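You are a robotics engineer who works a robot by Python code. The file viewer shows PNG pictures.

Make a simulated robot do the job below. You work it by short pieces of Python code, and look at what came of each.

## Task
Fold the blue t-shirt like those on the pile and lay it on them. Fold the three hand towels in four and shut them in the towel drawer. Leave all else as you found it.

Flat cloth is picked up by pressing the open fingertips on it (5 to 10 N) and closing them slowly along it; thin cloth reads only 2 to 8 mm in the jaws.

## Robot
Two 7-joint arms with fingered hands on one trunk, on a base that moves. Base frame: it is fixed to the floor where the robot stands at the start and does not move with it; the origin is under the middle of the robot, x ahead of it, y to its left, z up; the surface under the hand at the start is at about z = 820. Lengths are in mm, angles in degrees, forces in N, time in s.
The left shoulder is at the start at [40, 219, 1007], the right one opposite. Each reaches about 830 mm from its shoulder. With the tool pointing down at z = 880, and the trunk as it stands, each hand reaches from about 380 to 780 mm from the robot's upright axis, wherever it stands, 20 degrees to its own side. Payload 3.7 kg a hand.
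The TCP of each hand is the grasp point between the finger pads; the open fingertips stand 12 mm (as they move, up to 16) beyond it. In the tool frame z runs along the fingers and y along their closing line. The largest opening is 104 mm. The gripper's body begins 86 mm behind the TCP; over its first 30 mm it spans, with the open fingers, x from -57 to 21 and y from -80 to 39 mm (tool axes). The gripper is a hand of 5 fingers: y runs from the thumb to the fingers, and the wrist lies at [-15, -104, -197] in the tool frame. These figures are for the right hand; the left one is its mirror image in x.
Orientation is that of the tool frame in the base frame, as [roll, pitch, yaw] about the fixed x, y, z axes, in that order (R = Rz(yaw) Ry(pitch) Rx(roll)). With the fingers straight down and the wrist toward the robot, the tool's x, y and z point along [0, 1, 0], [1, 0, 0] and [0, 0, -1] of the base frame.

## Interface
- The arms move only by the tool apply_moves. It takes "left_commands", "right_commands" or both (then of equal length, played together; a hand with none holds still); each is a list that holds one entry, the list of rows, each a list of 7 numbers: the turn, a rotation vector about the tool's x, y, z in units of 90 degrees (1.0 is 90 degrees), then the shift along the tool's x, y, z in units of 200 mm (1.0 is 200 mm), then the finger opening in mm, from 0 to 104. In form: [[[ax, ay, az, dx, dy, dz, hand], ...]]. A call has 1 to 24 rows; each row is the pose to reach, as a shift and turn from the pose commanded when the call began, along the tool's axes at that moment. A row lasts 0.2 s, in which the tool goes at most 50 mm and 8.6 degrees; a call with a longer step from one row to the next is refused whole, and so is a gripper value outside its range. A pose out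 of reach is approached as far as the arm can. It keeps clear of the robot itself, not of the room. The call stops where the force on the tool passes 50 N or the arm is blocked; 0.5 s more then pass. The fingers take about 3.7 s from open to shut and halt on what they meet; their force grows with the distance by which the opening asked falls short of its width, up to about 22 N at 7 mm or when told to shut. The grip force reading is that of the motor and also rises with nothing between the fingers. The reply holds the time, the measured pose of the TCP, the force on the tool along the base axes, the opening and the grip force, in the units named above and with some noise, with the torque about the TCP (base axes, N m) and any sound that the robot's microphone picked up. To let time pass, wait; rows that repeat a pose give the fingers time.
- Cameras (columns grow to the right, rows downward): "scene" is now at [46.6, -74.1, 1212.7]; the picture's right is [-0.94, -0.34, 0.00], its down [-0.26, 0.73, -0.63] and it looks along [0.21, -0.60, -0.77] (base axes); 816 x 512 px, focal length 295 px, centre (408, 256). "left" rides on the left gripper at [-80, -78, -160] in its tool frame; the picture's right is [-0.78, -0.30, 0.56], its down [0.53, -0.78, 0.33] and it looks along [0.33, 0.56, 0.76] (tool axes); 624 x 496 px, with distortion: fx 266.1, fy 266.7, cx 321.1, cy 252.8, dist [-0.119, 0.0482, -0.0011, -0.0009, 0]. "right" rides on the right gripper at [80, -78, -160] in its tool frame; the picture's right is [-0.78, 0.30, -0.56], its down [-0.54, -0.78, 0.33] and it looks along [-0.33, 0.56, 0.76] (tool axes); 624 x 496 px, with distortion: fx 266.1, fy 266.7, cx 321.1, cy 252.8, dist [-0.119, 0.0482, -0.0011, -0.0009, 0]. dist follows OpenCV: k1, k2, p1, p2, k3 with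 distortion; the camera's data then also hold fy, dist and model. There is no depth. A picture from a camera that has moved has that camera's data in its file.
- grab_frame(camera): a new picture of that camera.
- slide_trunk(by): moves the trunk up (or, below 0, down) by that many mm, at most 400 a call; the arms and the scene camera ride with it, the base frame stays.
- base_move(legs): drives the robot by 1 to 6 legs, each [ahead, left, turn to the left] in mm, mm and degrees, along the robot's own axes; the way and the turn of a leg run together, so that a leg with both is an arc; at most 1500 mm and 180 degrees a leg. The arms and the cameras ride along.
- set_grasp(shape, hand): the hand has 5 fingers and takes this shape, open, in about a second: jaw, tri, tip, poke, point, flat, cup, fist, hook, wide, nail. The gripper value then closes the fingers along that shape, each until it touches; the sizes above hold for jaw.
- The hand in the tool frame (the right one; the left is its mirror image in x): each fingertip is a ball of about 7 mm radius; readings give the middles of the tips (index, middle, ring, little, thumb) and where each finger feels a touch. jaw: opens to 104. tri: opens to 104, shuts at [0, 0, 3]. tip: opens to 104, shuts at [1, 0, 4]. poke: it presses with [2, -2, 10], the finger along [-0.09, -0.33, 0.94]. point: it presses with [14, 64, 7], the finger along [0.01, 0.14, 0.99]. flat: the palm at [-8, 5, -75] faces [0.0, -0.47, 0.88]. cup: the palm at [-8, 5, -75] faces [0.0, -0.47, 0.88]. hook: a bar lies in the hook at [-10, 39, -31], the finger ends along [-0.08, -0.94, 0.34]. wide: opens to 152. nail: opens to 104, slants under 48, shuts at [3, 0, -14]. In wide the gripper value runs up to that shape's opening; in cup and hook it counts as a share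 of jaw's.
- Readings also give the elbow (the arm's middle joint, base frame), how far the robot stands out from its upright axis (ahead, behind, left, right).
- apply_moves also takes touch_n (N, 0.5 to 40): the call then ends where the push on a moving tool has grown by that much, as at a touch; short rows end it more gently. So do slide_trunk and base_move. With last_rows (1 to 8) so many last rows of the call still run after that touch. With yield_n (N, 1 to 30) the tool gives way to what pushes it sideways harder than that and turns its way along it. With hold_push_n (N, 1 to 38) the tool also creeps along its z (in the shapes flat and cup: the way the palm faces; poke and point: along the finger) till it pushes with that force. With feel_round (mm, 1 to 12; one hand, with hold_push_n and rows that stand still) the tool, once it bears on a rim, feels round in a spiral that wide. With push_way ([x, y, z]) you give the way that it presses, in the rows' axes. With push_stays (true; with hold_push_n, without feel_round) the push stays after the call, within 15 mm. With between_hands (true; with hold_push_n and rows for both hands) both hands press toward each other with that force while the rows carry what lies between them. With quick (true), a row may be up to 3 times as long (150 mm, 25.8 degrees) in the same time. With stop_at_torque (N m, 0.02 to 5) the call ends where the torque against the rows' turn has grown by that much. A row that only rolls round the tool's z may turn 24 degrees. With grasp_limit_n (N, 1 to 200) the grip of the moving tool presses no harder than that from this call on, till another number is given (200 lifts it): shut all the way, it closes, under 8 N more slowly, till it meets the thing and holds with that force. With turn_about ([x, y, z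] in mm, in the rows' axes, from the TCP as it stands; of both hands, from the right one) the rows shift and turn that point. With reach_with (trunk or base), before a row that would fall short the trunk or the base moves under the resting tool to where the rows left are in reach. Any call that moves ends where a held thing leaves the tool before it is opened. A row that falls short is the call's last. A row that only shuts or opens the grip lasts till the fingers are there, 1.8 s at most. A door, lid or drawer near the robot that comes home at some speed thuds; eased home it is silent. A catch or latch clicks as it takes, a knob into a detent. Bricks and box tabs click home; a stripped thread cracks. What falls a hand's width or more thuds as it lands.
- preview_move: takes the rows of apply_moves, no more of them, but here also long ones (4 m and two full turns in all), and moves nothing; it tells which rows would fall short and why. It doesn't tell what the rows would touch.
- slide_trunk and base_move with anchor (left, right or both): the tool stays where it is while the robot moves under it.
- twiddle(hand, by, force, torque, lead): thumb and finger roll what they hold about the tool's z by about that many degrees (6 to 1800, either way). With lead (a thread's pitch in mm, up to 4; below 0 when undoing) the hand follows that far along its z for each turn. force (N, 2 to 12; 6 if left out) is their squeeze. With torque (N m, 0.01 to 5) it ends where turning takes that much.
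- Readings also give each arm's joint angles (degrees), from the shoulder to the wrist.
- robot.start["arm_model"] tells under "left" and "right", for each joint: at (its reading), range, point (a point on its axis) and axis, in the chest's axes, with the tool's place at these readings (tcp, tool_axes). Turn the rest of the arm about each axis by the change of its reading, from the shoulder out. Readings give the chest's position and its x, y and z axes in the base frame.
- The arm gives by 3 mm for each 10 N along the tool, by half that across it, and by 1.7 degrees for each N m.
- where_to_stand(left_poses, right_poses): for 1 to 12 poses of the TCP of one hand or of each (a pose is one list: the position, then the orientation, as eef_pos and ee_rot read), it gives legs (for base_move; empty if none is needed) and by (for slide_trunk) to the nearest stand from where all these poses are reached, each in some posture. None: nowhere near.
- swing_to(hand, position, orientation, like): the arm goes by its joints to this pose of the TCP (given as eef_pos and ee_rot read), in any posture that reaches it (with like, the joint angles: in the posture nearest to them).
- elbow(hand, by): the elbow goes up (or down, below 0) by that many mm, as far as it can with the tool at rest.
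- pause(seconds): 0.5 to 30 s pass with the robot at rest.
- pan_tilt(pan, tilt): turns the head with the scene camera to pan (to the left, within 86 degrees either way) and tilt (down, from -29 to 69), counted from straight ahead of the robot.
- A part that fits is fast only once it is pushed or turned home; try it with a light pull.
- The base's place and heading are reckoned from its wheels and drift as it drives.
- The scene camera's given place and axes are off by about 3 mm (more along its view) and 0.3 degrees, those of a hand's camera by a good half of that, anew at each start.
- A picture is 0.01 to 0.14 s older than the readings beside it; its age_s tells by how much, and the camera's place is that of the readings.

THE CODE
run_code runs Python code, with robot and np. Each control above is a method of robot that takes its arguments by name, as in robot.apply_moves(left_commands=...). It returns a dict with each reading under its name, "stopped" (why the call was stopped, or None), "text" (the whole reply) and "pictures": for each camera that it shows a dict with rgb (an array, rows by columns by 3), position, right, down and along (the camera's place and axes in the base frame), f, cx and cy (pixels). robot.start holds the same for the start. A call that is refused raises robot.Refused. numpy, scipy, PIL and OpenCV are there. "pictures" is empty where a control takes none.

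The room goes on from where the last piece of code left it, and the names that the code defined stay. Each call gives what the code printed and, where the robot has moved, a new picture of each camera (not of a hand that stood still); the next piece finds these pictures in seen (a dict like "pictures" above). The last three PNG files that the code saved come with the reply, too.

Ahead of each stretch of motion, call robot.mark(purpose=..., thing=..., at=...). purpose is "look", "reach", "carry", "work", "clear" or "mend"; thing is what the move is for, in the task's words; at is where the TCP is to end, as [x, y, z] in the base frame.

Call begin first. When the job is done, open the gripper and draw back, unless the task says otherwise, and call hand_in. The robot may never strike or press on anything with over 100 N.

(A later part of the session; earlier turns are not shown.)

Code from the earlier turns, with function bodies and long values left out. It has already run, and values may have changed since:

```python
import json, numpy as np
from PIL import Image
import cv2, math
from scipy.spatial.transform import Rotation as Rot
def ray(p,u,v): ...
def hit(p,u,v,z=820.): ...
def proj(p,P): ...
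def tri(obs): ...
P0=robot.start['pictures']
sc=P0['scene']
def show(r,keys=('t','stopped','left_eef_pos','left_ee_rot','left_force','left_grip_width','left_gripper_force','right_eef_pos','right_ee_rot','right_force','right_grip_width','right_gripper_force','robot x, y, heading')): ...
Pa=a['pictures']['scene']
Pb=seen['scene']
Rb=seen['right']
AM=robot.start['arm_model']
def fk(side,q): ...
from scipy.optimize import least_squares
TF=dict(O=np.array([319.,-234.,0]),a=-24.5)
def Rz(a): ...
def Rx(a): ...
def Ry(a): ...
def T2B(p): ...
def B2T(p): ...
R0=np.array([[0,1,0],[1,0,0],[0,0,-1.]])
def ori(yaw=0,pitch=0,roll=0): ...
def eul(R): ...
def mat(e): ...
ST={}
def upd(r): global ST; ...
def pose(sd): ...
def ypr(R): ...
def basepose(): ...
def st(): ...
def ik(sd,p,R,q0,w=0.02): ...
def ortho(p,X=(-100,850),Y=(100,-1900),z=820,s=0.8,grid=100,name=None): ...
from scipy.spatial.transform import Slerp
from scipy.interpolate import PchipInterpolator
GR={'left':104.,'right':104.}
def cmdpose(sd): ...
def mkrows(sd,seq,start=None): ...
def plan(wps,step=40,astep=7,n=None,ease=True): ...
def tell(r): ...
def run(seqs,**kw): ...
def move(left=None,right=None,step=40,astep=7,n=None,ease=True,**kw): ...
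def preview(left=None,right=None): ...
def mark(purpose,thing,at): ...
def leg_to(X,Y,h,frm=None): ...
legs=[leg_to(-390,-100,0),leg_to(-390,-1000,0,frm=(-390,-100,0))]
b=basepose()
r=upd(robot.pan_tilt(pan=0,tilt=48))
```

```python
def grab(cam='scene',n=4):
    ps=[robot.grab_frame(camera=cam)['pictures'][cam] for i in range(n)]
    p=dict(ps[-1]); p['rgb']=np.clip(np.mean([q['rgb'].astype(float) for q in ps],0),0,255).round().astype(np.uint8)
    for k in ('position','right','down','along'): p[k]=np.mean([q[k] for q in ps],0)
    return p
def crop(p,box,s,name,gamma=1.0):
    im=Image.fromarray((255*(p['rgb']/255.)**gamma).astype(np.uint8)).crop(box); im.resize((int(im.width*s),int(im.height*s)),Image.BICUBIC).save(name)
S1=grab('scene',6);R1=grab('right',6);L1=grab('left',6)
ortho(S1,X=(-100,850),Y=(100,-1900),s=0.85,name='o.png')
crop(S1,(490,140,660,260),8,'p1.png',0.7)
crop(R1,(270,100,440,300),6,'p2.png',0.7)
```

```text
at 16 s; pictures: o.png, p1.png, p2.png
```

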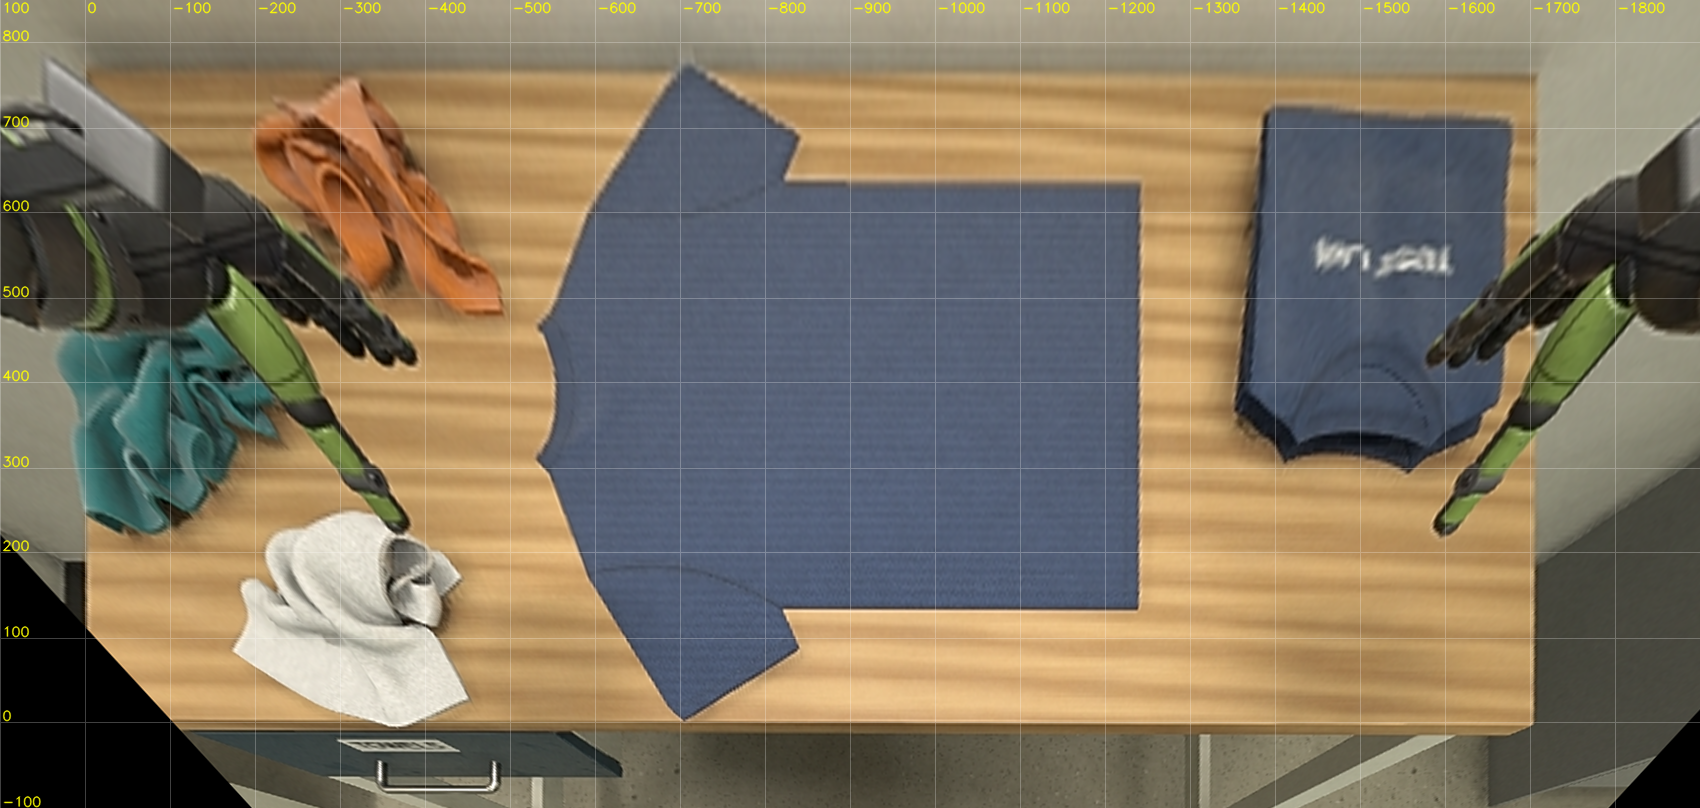

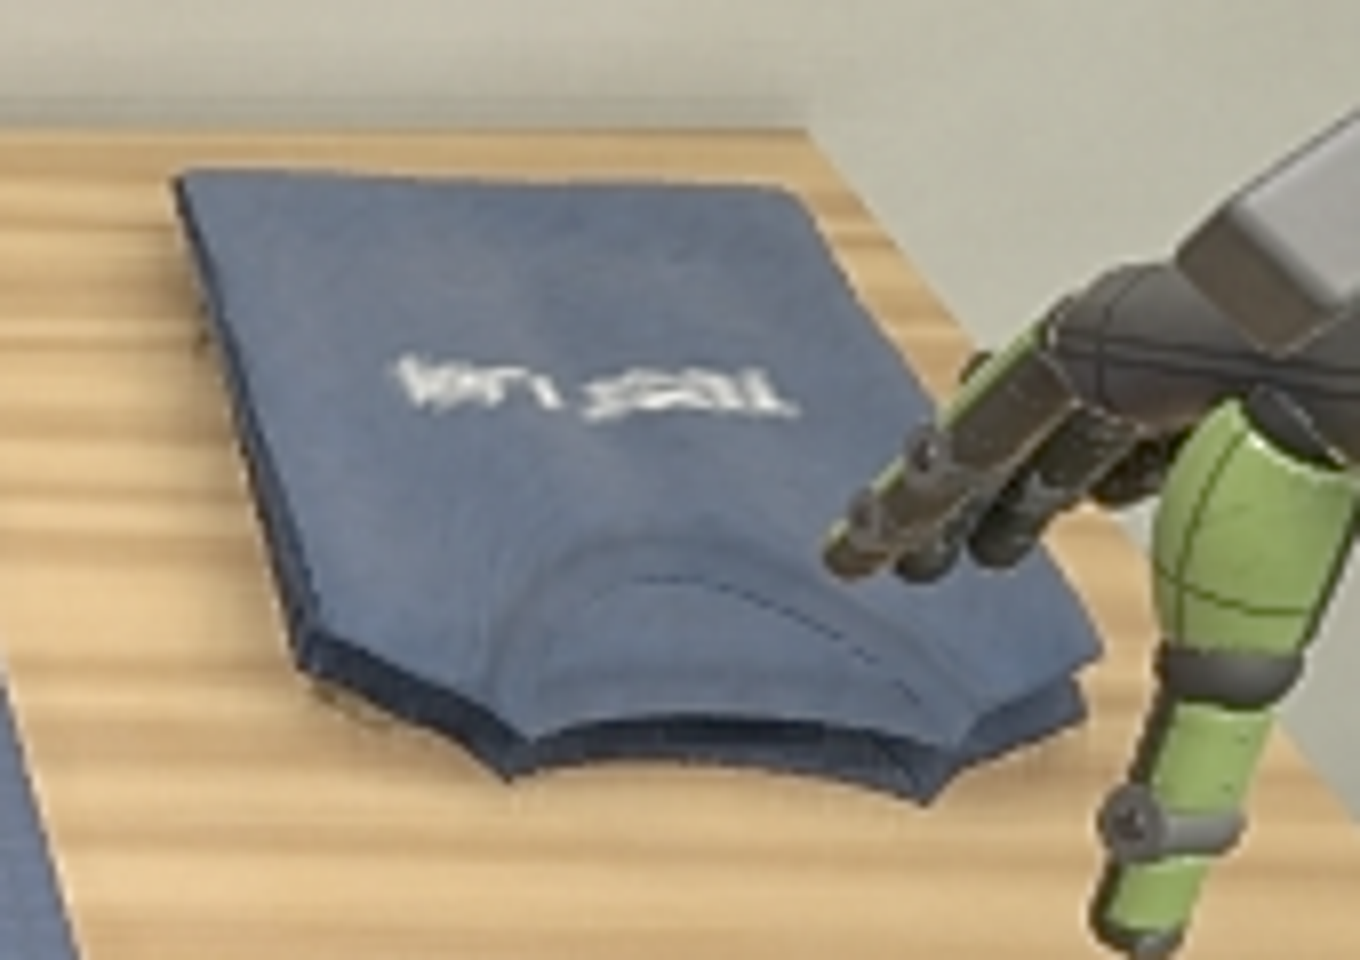

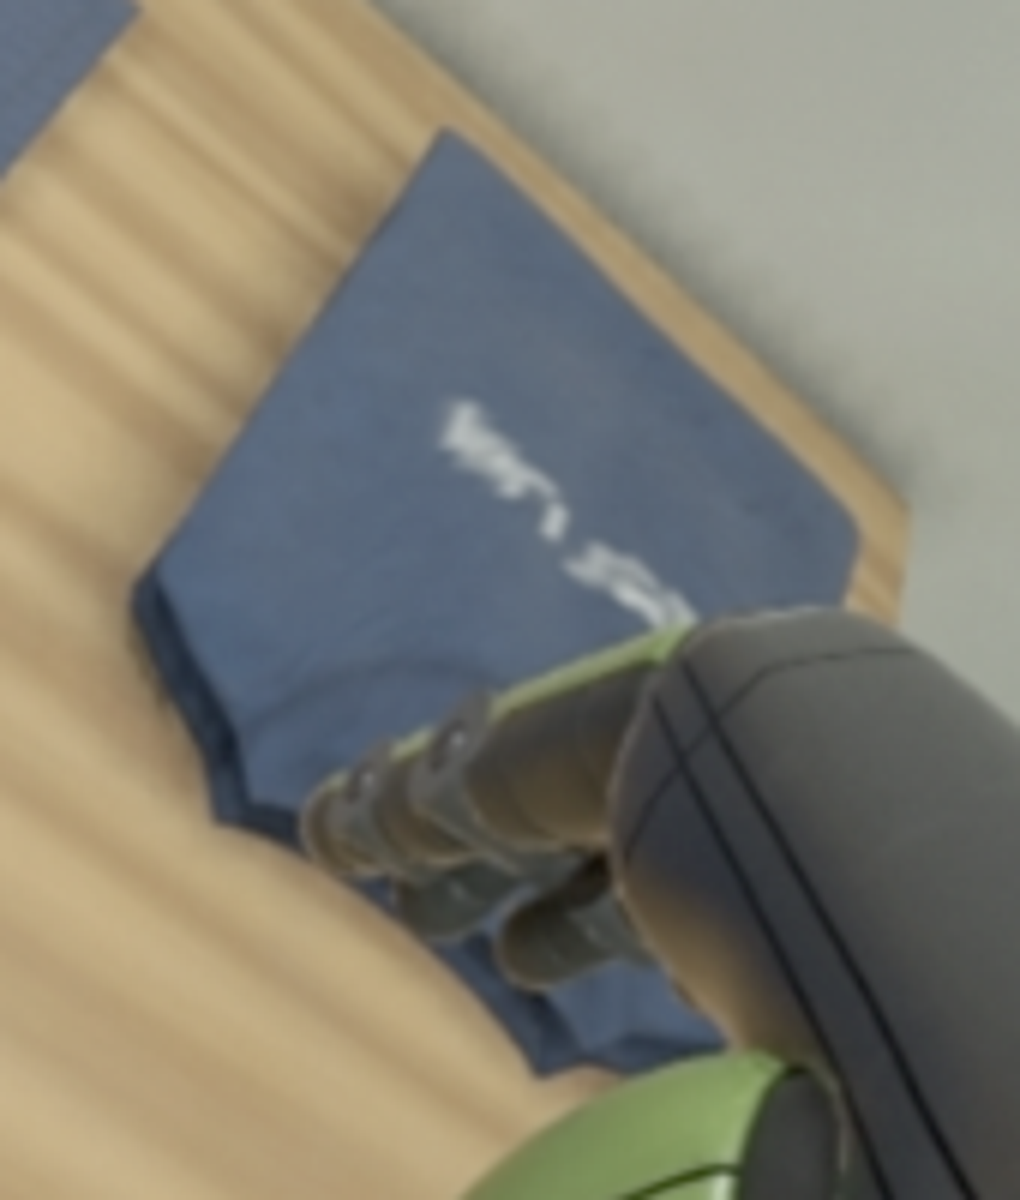

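```python
def triT(obs):
    X,e=tri(obs); return B2T(X),np.round(e,1)
def hitT(p,u,v,z=820): return B2T(hit(p,u,v,z))
print(triT([(S1,512.2,161.7),(R1,344,121.2)]))
print(triT([(S1,529.7,217.7),(R1,295.7,193.2)]))
print(triT([(S1,490+528/8,140+740/8),(R1,270+248/6-.5,100+800/6-.5)]))
print(triT([(S1,490+512/8,140+780/8),(R1,270+217/6-.5,100+822/6-.5)]))
print(triT([(S1,490+926/8,140+803/8),(R1,270+540/6-.5,100+1076/6-.5)]))
print('hem',triT([(S1,506.5,287),(R1,168.5,262.5)]),triT([(S1,477.3,175),(R1,294,101.5)]))
for z in (850,):
    for uv in [(178,174),(795,190),(1103,652),(950,748),(528,740),(318,622)]:
        print(hitT(S1,490+uv[0]/8,140+uv[1]/8,z))
print('cam',B2T(S1['position']),basepose())
print('chest edge',hitT(S1,408,507,1200),hitT(S1,408,507,820),'base front',hitT(S1,408,458,150))
preview(left=[([50,-725,840],ori(0),60),([-140,-725,850],ori(0),0),([54,-725,1020],ori(0),0),([250,-725,850],ori(0),0)],
        right=[([165,-1210,840],ori(0),60),([-25,-1210,850],ori(0),0),([54,-1210,920],ori(0),0),([140,-1210,850],ori(0),0)])
ortho(L1,X=(-50,450),Y=(-450,-1000),s=2,grid=50,name='o1.png')
ortho(S1,X=(-50,450),Y=(-450,-1300),s=2,grid=50,name='o2.png')
```

```text
(array([  661.4, -1369.8,   853.3]), array([0.2, 0.2]))
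(array([  357.8, -1350.7,   847.6]), array([1.9, 1.9]))
(array([  307.2, -1414.3,   837.3]), array([0.9, 0.9]))
(array([  305. , -1413.7,   820.5]), array([0.3, 0.3]))
(array([  303.8, -1568.8,   809.1]), array([1.1, 1.1]))
hem (array([  130.9, -1240.2,   816.8]), array([2.5, 2.5])) (array([  618. , -1241.7,   827.2]), array([0.8, 0.8]))
[  666.2 -1372.    850. ]
[  652.1 -1645.6   850. ]
[  340.4 -1627.7   850. ]
[  290.6 -1549.7   850. ]
[  295.  -1404.9   850. ]
[  357.6 -1349.3   850. ]
cam [-301.4 -992.  1416. ] [-401.  -992.5   -0.1]
chest edge [-295.2 -992.1 1200. ] [-284.4 -992.2  820. ] base front [-132.  -992.8  150. ]
left hand would fall short: row 2, 3 (row 2: joint 4 at its end (1 is at the shoulder); short by 34.0 mm and 0.0 degrees; another posture of the arm reaches the last pose; with reach_with the robot looks for a place from which the rows are in reach)
right hand would fall short: row 1, 2, 4 (row 1: joint 1, 2 at its end (1 is at the shoulder); short by 52.0 mm and 0.0 degrees; another posture of the arm reaches the last pose; with reach_with the robot looks for a place from which the rows are in reach)
left fingertips at the last pose, as now bent (base frame): [[296.0, -1027.0, 847.0], [304.0, -1012.0, 846.0], [312.0, -997.0, 850.0], [315.0, -982.0, 869.0], [192.0, -973.0, 848.0]]
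right fingertips at the last pose, as now bent (base frame): [[1.0, -1412.0, 848.0], [-6.0, -1428.0, 847.0], [-13.0, -1444.0, 851.0], [-21.0, -1457.0, 870.0], [-108.0, -1369.0, 848.0]]
at 16 s; pictures: scene, o1.png, o2.png
```

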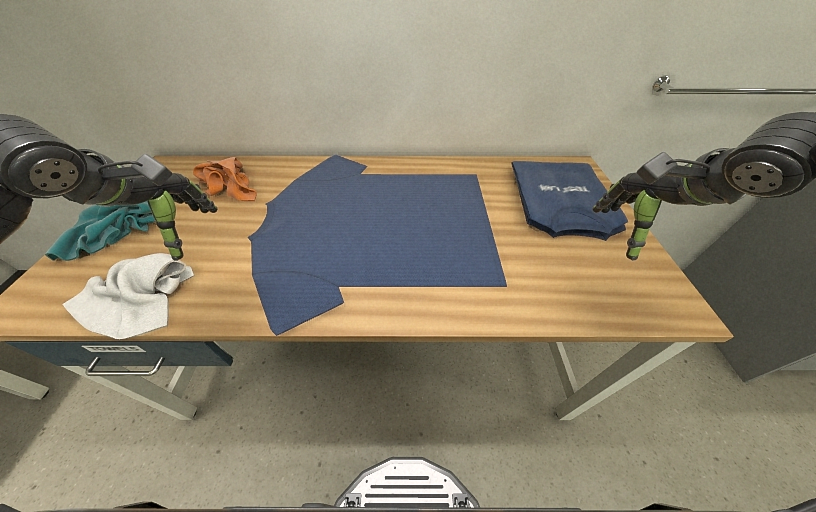

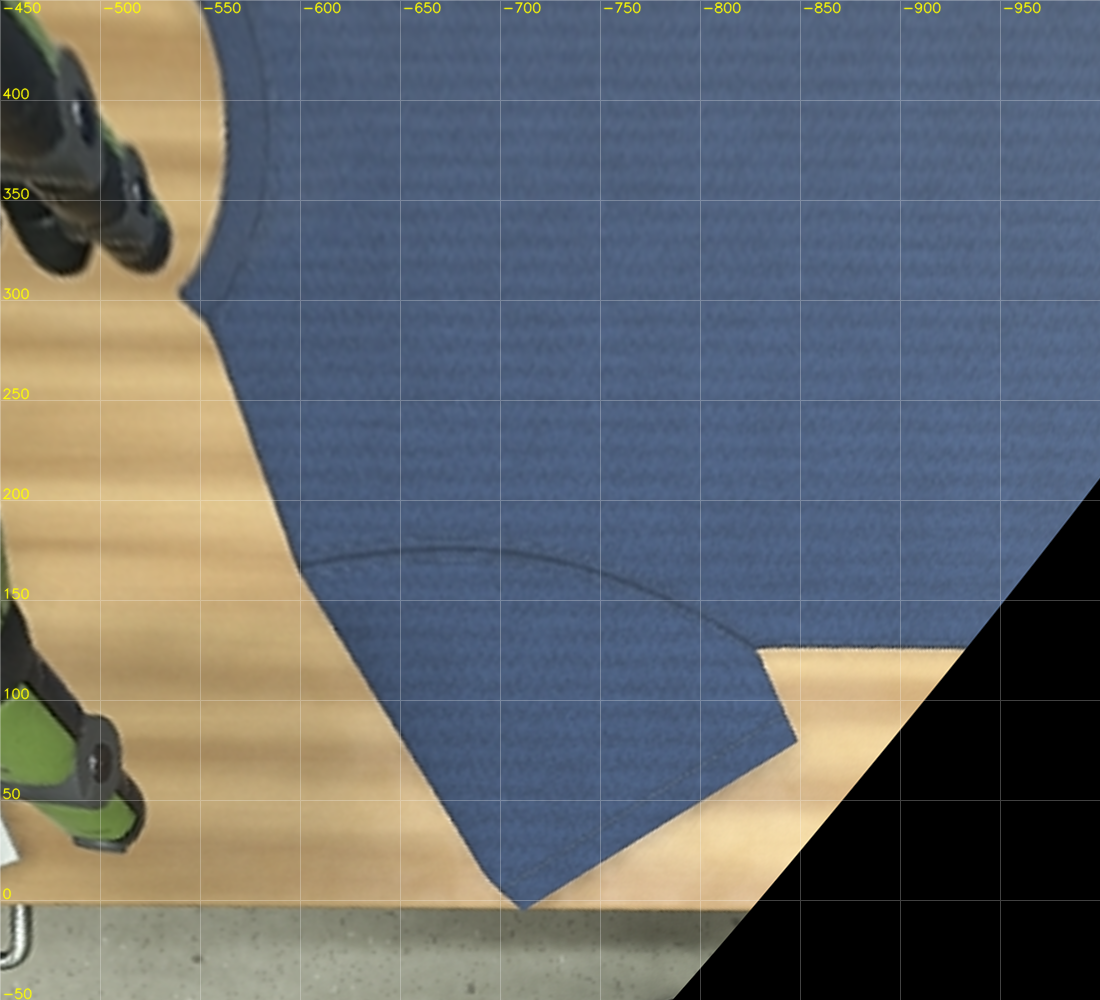

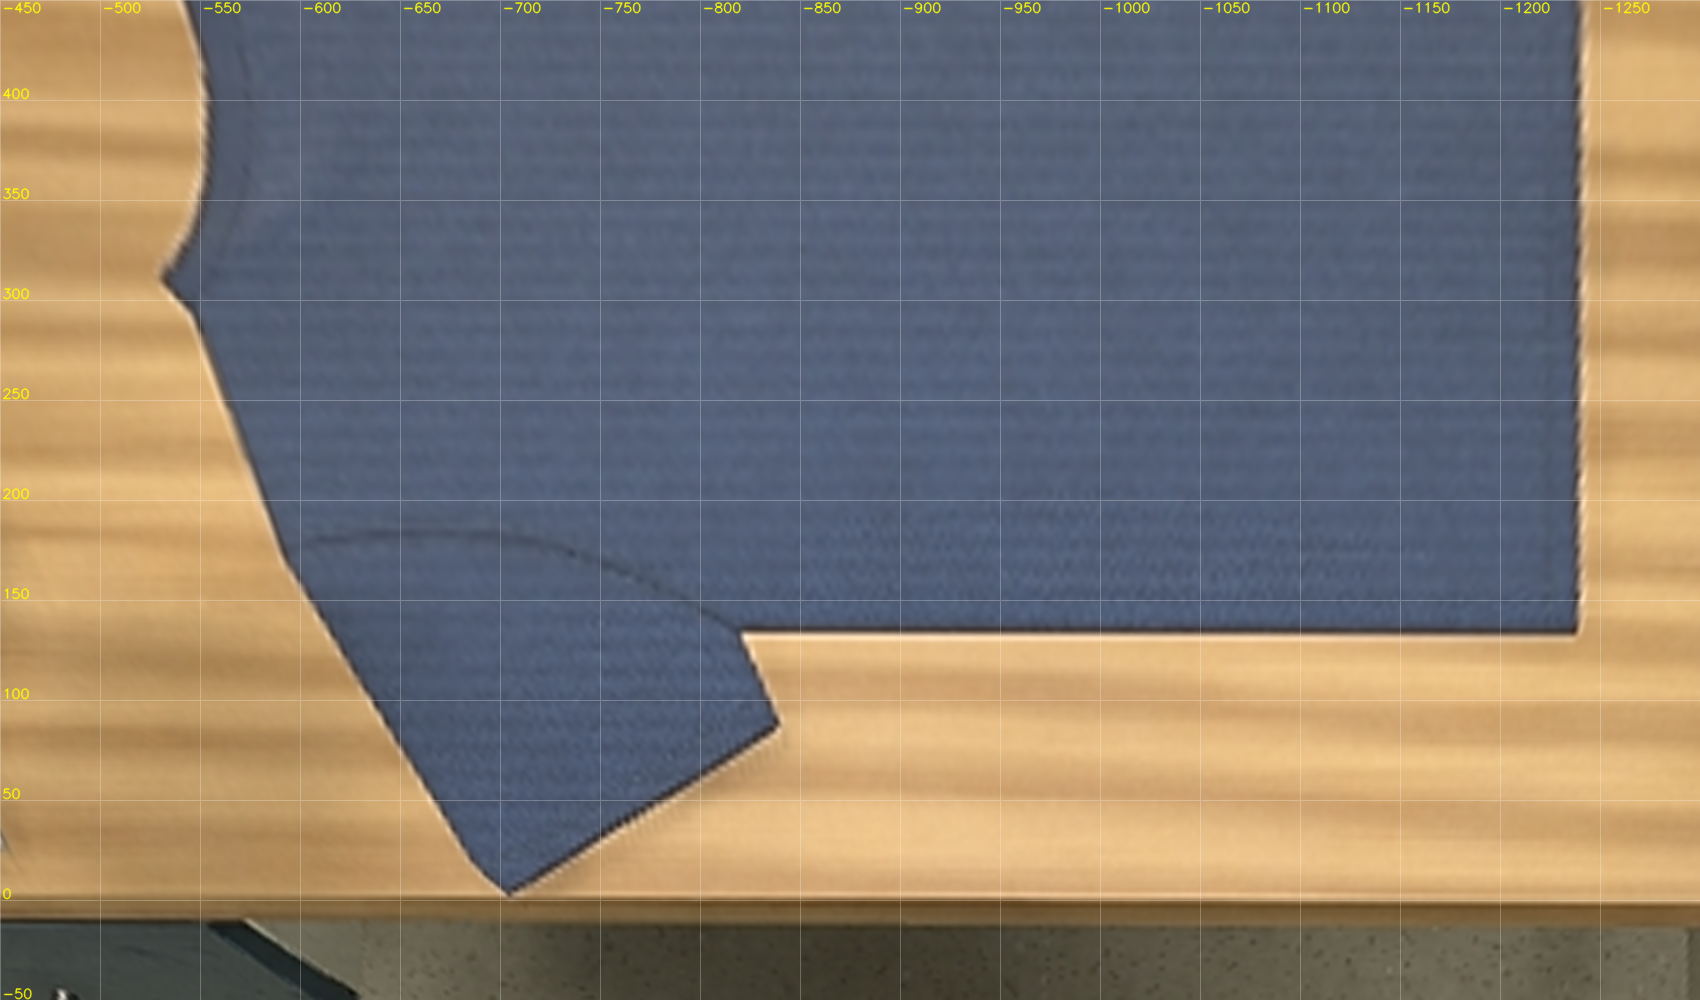

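```python
def swing(sd,p,R,like=None):
    kw={} if like is None else dict(like=[float(x) for x in like])
    r=upd(robot.swing_to(hand=sd,position=[float(x) for x in T2B(p)],orientation=[float(x) for x in eul(Rz(TF['a'])@R)],**kw)); tell(r); return r
def chest(p,R=None,base=None,cz=None):
    b=basepose() if base is None else np.array(base,float); cz=ST['chest position'][2] if cz is None else cz
    pc=Rz(b[2]).T@(np.array(p,float)-np.array([b[0],b[1],cz]))
    return pc if R is None else (pc,Rz(b[2]).T@R)
NAT=[35,40,-35,85,30,-70,30]
mark('reach','blue t-shirt',[160,-1215,880])
r=upd(robot.base_move(legs=[leg_to(-452,-975,0)])); tell(r)
q,e,ea=ik('right',*chest([160,-1230,930],ori(0)),NAT); print(q,e,ea)
swing('right',[160,-1230,930],ori(0),q)
r=move(left=[([42,-715,875],ori(0),46)],right=[([160,-1215,875],ori(0),46)],n=12); st()
```

```text
[ 48.2  33.4 -35.   84.1  34.8 -76.5  25.6] 0.001417494069941954 0.000186512699889717
  >> left joints allow a turn about the tool's z of: [200.0, -130.0] / right joints allow a turn about the tool's z of: [100.0, -80.0]
t 24.2 stop None base [-453.7 -973.2    0. ] chest z 1206.3
  left [  41.1 -715.5  874.7] [ 0.1  0.2 -0.2] F [-0.3  0.1  0. ] w 41.2 gf 0.1 jaw q [39, 56, -52, 112, 35, -68, 51] elb [-283.  -502.8 1065.9]
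  right [  160.1 -1215.    876.1] [-0.   0.2  0. ] F [-0.   0.1  0.1] w 46.5 gf 0.1 jaw q [43, 31, -36, 82, 30, -71, 27] elb [ -210.9 -1345.7  1015.1]
at 24 s; pictures: scene, right, left
```

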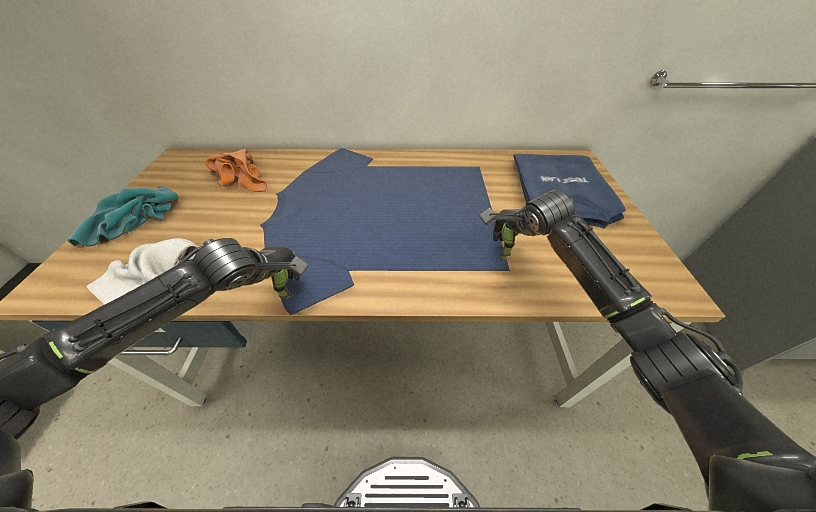

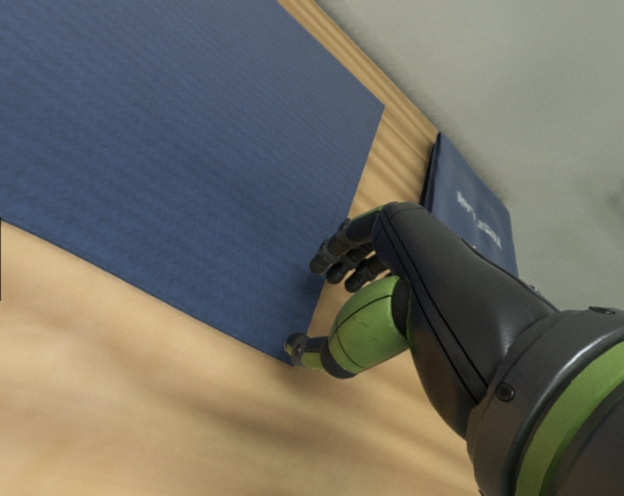

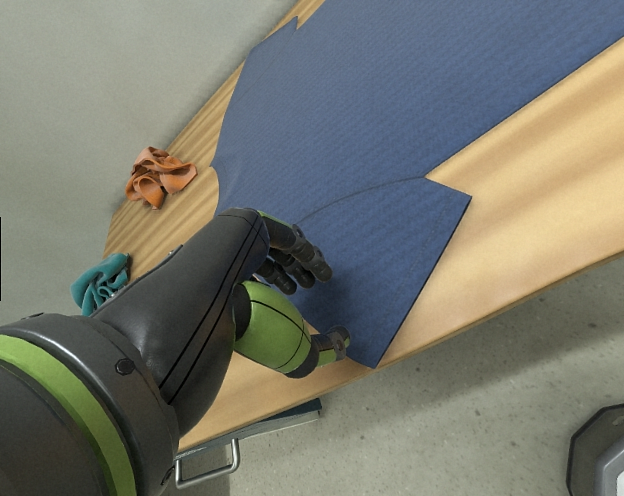

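```python
print('hem corner',hitT(seen['right'],293,366,821),'far',hitT(seen['right'],385,107,821))
print('sleeve tip',hitT(seen['left'],374,368,821),hitT(seen['left'],472,196,821),hitT(seen['left'],425,177,821))
print(triT([(L1,514,363),(seen['left'],374,368)]),triT([(L1,577,249),(seen['left'],472,196)]))
print(triT([(R1,168.5,262.5),(seen['right'],293,366)]))
print(ST['left_fingertips'],ST['right_fingertips'])
```

```text
hem corner [  124.6 -1242.2   821. ] far [  619.7 -1247.6   821. ]
sleeve tip [  -4.1 -711.2  821. ] [  81.2 -848.7  821. ] [ 124.9 -829.6  821. ]
(array([  -4.5, -712.5,  824.2]), array([0.1, 0.1])) (array([  78. , -846.5,  825.7]), array([1.1, 1.1]))
(array([  125.7, -1242.1,   822.1]), array([1.4, 1.4]))
[[-5.6, 25.5, 2.9], [10.6, 28.1, 3.6], [27.3, 31.1, 0.2], [42.9, 32.2, -13.3], [0.2, -24.1, 1.6]] [[6.4, 29.7, 4.3], [-10.9, 30.6, 3.7], [-27.1, 31.4, -0.1], [-43.1, 33.6, -12.7], [0.3, -31.3, 2.6]]
at 24 s; pictures: none, as the robot has not moved
```

```python
def hold(n,g=None,sides=('left','right'),**kw):
    args={}
    for sd in sides:
        gs=[GR[sd]]*n if g is None else (g[sd] if isinstance(g,dict) else g)
        args[sd+'_commands']=[[[0,0,0,0,0,0,float(x)] for x in gs]]; GR[sd]=float(gs[-1])
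    r=upd(robot.apply_moves(**args,**kw)); tell(r); return r
mark('reach','blue t-shirt',[158,-1215,834])
r=move(left=[([38,-716,841],ori(0),46)],right=[([158,-1215,841],ori(0),46)],n=3)
r=hold(5,hold_push_n=7); st()
print(r['text'])
r=hold(0,g=list(np.linspace(42,0,11))+[0,0],hold_push_n=7); st()
print(r['text'])
```

```text
>> left joints allow a turn about the tool's z of: [200.0, -70.0] / right joints allow a turn about the tool's z of: [100.0, -80.0]
  >> left joints allow a turn about the tool's z of: [200.0, -130.0] / right joints allow a turn about the tool's z of: [100.0, -80.0]
t 26.7 stop None base [-453.8 -973.2    0. ] chest z 1206.3
  left [  38.5 -716.1  835.4] [-0.   0.2  0.3] F [-0.1 -0.3  6.2] w 45.0 gf 0.1 jaw q [36, 54, -55, 108, 31, -63, 52] elb [-286.4 -507.4 1053.7]
  right [  158.8 -1215.5   830.9] [ 0.1  0.7 -0. ] F [-0.8 -0.2  6.5] w 45.9 gf 0.1 jaw q [40, 29, -37, 78, 28, -64, 27] elb [ -220.5 -1339.1  1000. ]
t: 26.7
left_eef_pos: [57.1, -901.6, 835.4]
left_ee_rot: [179.8, -0.3, 65.5]
left_force: [-0.2, -0.2, 6.2]
left_mean force: [0.15, -0.2, 3.64]
left_moment: [-0.12, -0.12, -0.03]
left_grip_width: 45.0
left_gripper_force: 0.1
left_shape: jaw
left_fingertips: [[-5.4, 29.8, 4.4], [10.8, 30.0, 3.8], [27.3, 31.1, 0.2], [42.9, 32.2, -13.3], [0.0, -31.3, 3.3]]
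left_joint angles: [36.2, 54.3, -54.6, 108.2, 30.6, -63.1, 52.4]
left_elbow: [-152.0, -577.0, 1053.7]
right_eef_pos: [-40.5, -1405.9, 830.9]
right_ee_rot: [179.3, 0.0, 65.6]
right_force: [-0.8, 0.1, 6.5]
right_mean force: [-0.16, 0.04, 2.36]
right_moment: [-0.04, -0.04, 0.01]
right_grip_width: 45.9
right_gripper_force: 0.1
right_shape: jaw
right_fingertips: [[6.4, 29.7, 4.3], [-11.0, 29.1, 3.8], [-27.1, 31.4, -0.1], [-43.1, 33.6, -12.7], [-0.2, -31.8, 2.7]]
right_joint angles: [39.9, 29.2, -36.9, 77.9, 27.5, -64.0, 27.0]
right_elbow: [-437.0, -1361.1, 1000.0]
left joints allow a turn about the tool's z of: [200.0, -130.0]
right joints allow a turn about the tool's z of: [100.0, -80.0]
trunk travel left (down, up): [-443.0, 28.0]
robot x, y, heading: [-497.5, -931.4, -24.5]
stands out: [680.0, 310.0, 550.0, 440.0]
chest position: [-497.1, -933.2, 1206.3]
chest axes: [[0.9096, -0.4154, -0.0007], [0.4154, 0.9096, -0.0002], [0.0008, -0.0001, 1.0]]
head pan, tilt: [0.0, 47.9]
  >> left joints allow a turn about the tool's z of: [200.0, -130.0] / right joints allow a turn about the tool's z of: [100.0, -80.0]
t 30.4 stop None base [-453.8 -973.2    0. ] chest z 1206.3
  left [  39.4 -714.7  835.1] [0.2 0.4 0.3] F [-0.1  2.2  9.8] w 5.9 gf 22.4 jaw q [36, 54, -54, 108, 30, -63, 52] elb [-286.  -508.3 1053.1]
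  right [  159.4 -1215.9   830.4] [-0.   0.8  0. ] F [-0.9 -1.5  8.5] w 10.5 gf 22.2 jaw q [40, 29, -37, 78, 28, -64, 27] elb [ -219.7 -1338.6  1000. ]
t: 30.4
left_eef_pos: [58.5, -900.7, 835.1]
left_ee_rot: [179.6, -0.3, 65.7]
left_force: [0.8, 2.1, 9.8]
left_mean force: [1.08, -0.15, 6.99]
left_moment: [-0.12, -0.13, 0.04]
left_grip_width: 5.9
left_gripper_force: 22.4
left_shape: jaw
left_fingertips: [[-8.2, 10.2, 4.0], [10.8, 8.0, 3.2], [27.6, 6.1, -0.3], [43.1, 8.1, -12.9], [-2.7, -4.3, -0.1]]
left_joint angles: [36.2, 54.1, -54.5, 107.8, 30.5, -62.9, 52.3]
left_elbow: [-152.0, -577.9, 1053.1]
right_eef_pos: [-40.2, -1406.5, 830.4]
right_ee_rot: [179.2, 0.0, 65.5]
right_force: [-1.4, -1.0, 8.5]
right_mean force: [0.65, -0.42, 7.08]
right_moment: [-0.03, -0.07, 0.0]
right_grip_width: 10.5
right_gripper_force: 22.2
right_shape: jaw
right_fingertips: [[7.1, 12.6, 3.9], [-9.5, 12.0, 2.8], [-26.8, 8.1, 0.3], [-42.8, 9.8, -11.9], [1.6, -2.1, -1.4]]
right_joint angles: [40.0, 29.2, -36.8, 77.5, 27.5, -63.7, 26.9]
right_elbow: [-436.0, -1361.0, 1000.0]
left joints allow a turn about the tool's z of: [200.0, -130.0]
right joints allow a turn about the tool's z of: [100.0, -80.0]
trunk travel left (down, up): [-443.0, 28.0]
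robot x, y, heading: [-497.5, -931.4, -24.5]
stands out: [670.0, 310.0, 550.0, 440.0]
chest position: [-497.5, -932.5, 1206.3]
chest axes: [[0.9097, -0.4153, -0.0002], [0.4153, 0.9097, -0.0006], [0.0004, 0.0004, 1.0]]
head pan, tilt: [0.0, 47.9]
at 30 s; pictures: scene, right, left
```

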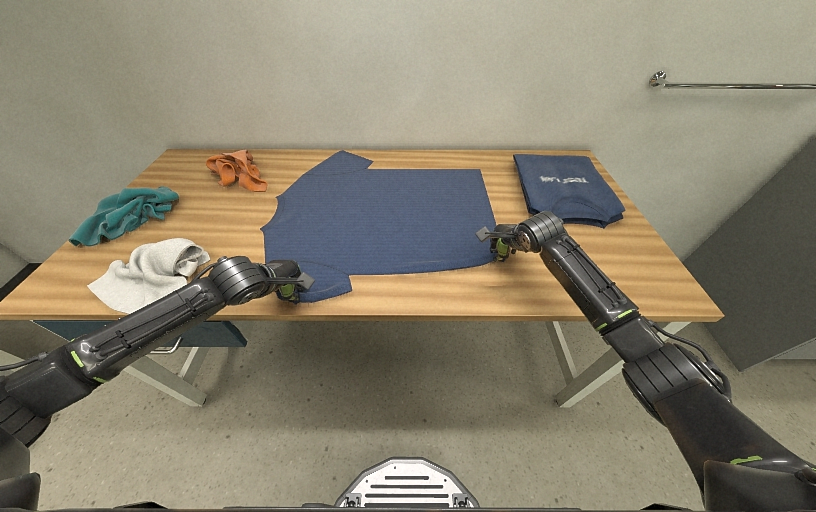

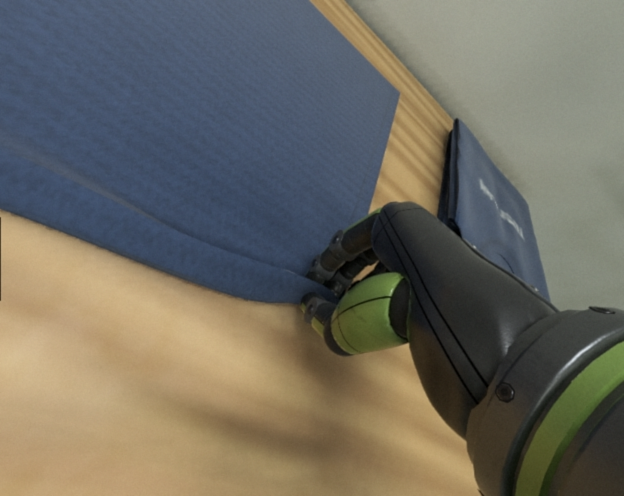

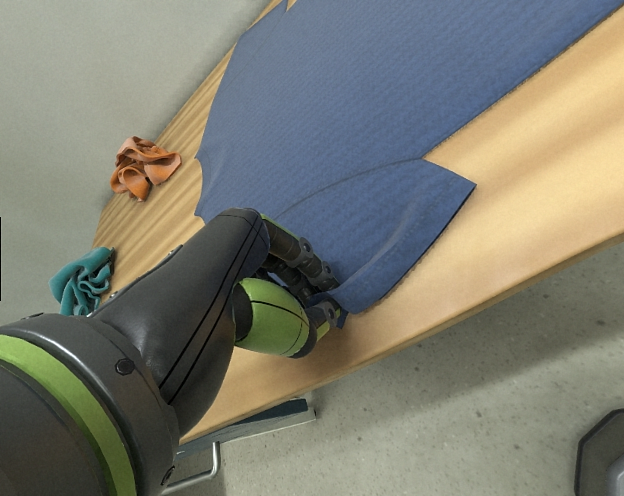

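```python
def handzoom(name='hz.png',box=(220,190,420,390),s=4,n=3,sides=('left','right'),gamma=0.7):
    ims=[]
    for sd in sides:
        p=grab(sd,n); b=box if sd=='left' else (642-box[2],box[1],642-box[0],box[3])
        im=Image.fromarray((255*(p['rgb']/255.)**gamma).astype(np.uint8)).crop(b); ims.append(np.array(im.resize((int(im.width*s),int(im.height*s)),Image.BICUBIC)))
    Image.fromarray(np.hstack(ims)).save(name)
handzoom()
S=grab('scene',3);ortho(S,X=(-100,850),Y=(-400,-1400),s=1.2,name='o.png');
```

```text
at 30 s; pictures: hz.png, o.png
```

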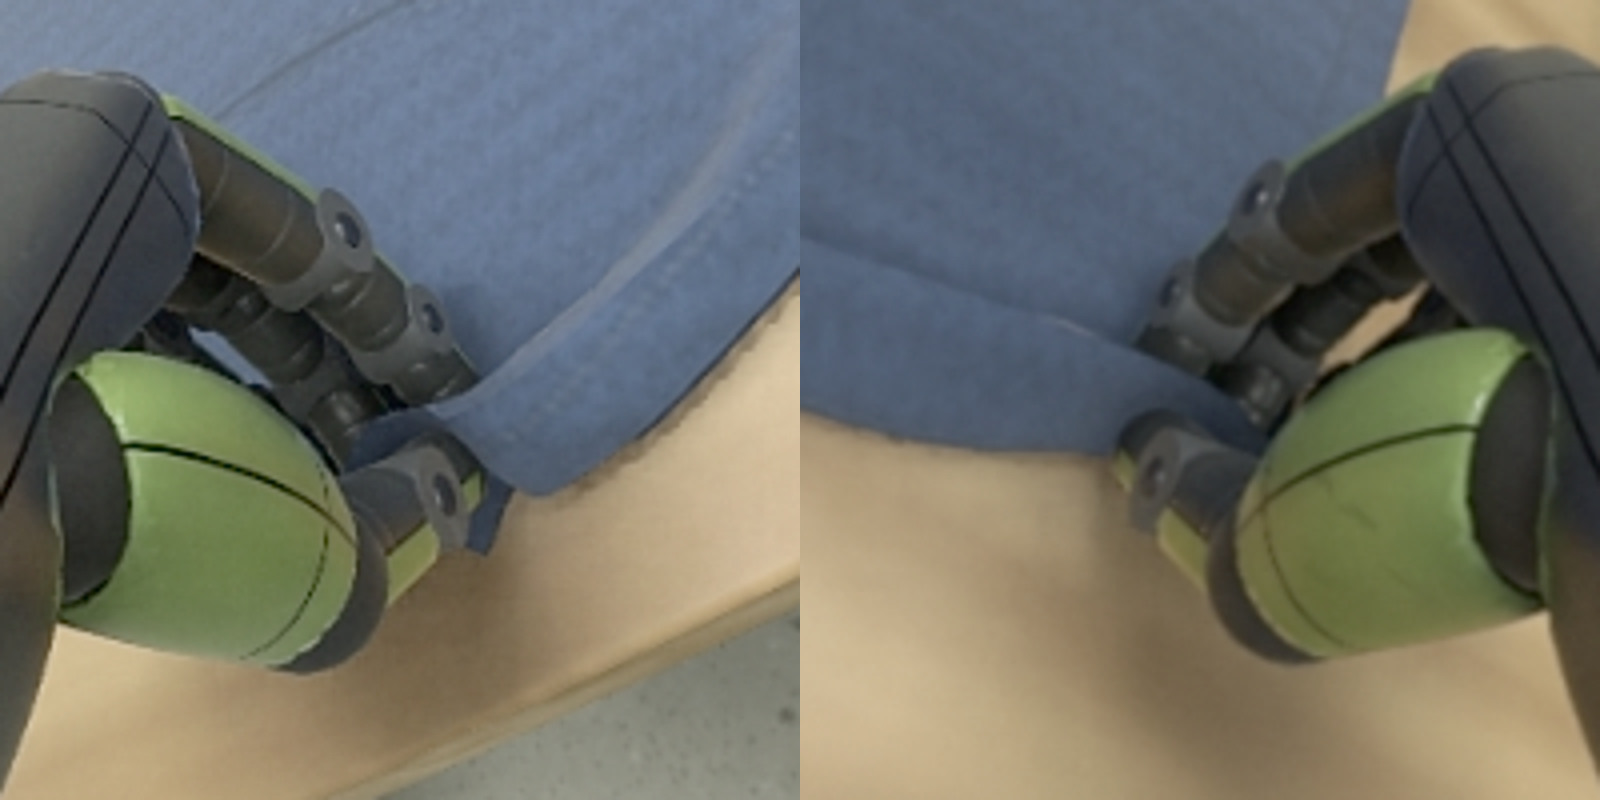

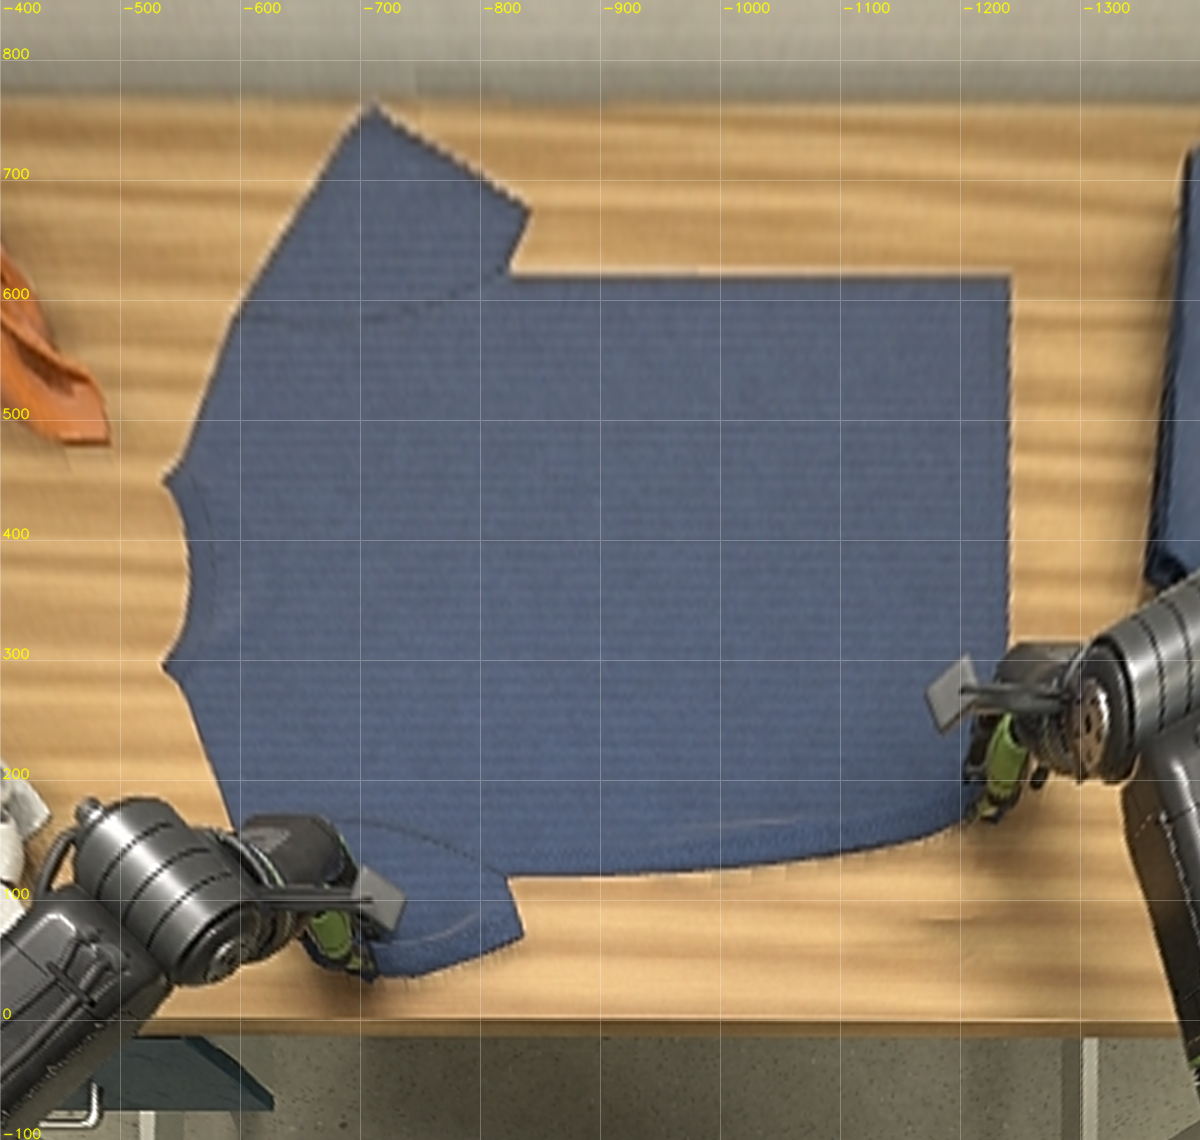

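```python
def cmdpose(sd):
    p,R=pose(sd); F=np.array(ST[sd+'_force'])@Rz(TF['a'])
    if np.linalg.norm(F)>3.5:
        f=R.T@F; p=p-R@(f*np.array([.15,.15,.3]))
    return p,R
def tell(r):
    known=('t:','left_','right_','trunk travel','robot x','stands out','chest ','head pan','left joints allow','right joints allow')
    ex=[l for l in r['text'].split('\n') if not l.startswith(known)]
    if ex: print('  >>',' / '.join(ex))
mark('work','blue t-shirt',[-146,-715,848])
preview(left=[([-146,-715,848],ori(0),0)],right=[([-26,-1215,846],ori(0),0)])
r=move(left=[([30,-715,846],ori(0),0),([-146,-715,848],ori(0),0)],right=[([150,-1216,842],ori(0),0),([-26,-1216,845],ori(0),0)],step=18); st()
S=grab('scene',3);ortho(S,X=(-200,750),Y=(-400,-1400),s=1.2,name='o.png');
```

```text
every row is in reach
left fingertips at the last pose, as now bent (base frame): [[-105.0, -835.0, 844.0], [-99.0, -817.0, 845.0], [-94.0, -801.0, 848.0], [-86.0, -788.0, 861.0], [-116.0, -824.0, 848.0]]
right fingertips at the last pose, as now bent (base frame): [[-195.0, -1327.0, 842.0], [-203.0, -1342.0, 843.0], [-213.0, -1356.0, 846.0], [-218.0, -1370.0, 858.0], [-211.0, -1325.0, 847.0]]
t 33.5 stop None base [-453.7 -973.2    0. ] chest z 1206.0
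  left [-147. -715.  848.] [-0.2 -0.8 -0.4] F [ 0.3 -0.3  0. ] w 4.0 gf 21.6 jaw q [13, 78, -55, 142, 13, -64, 77] elb [-383.  -449.4 1127. ]
  right [  -27.9 -1215.6   845.3] [ 0.1 -0.9  0.1] F [ 0.2  0.3 -0.1] w 5.0 gf 22.2 jaw q [14, 48, -31, 123, 24, -76, 45] elb [ -346.3 -1424.9   998.9]
at 34 s; pictures: scene, right, left, o.png
```

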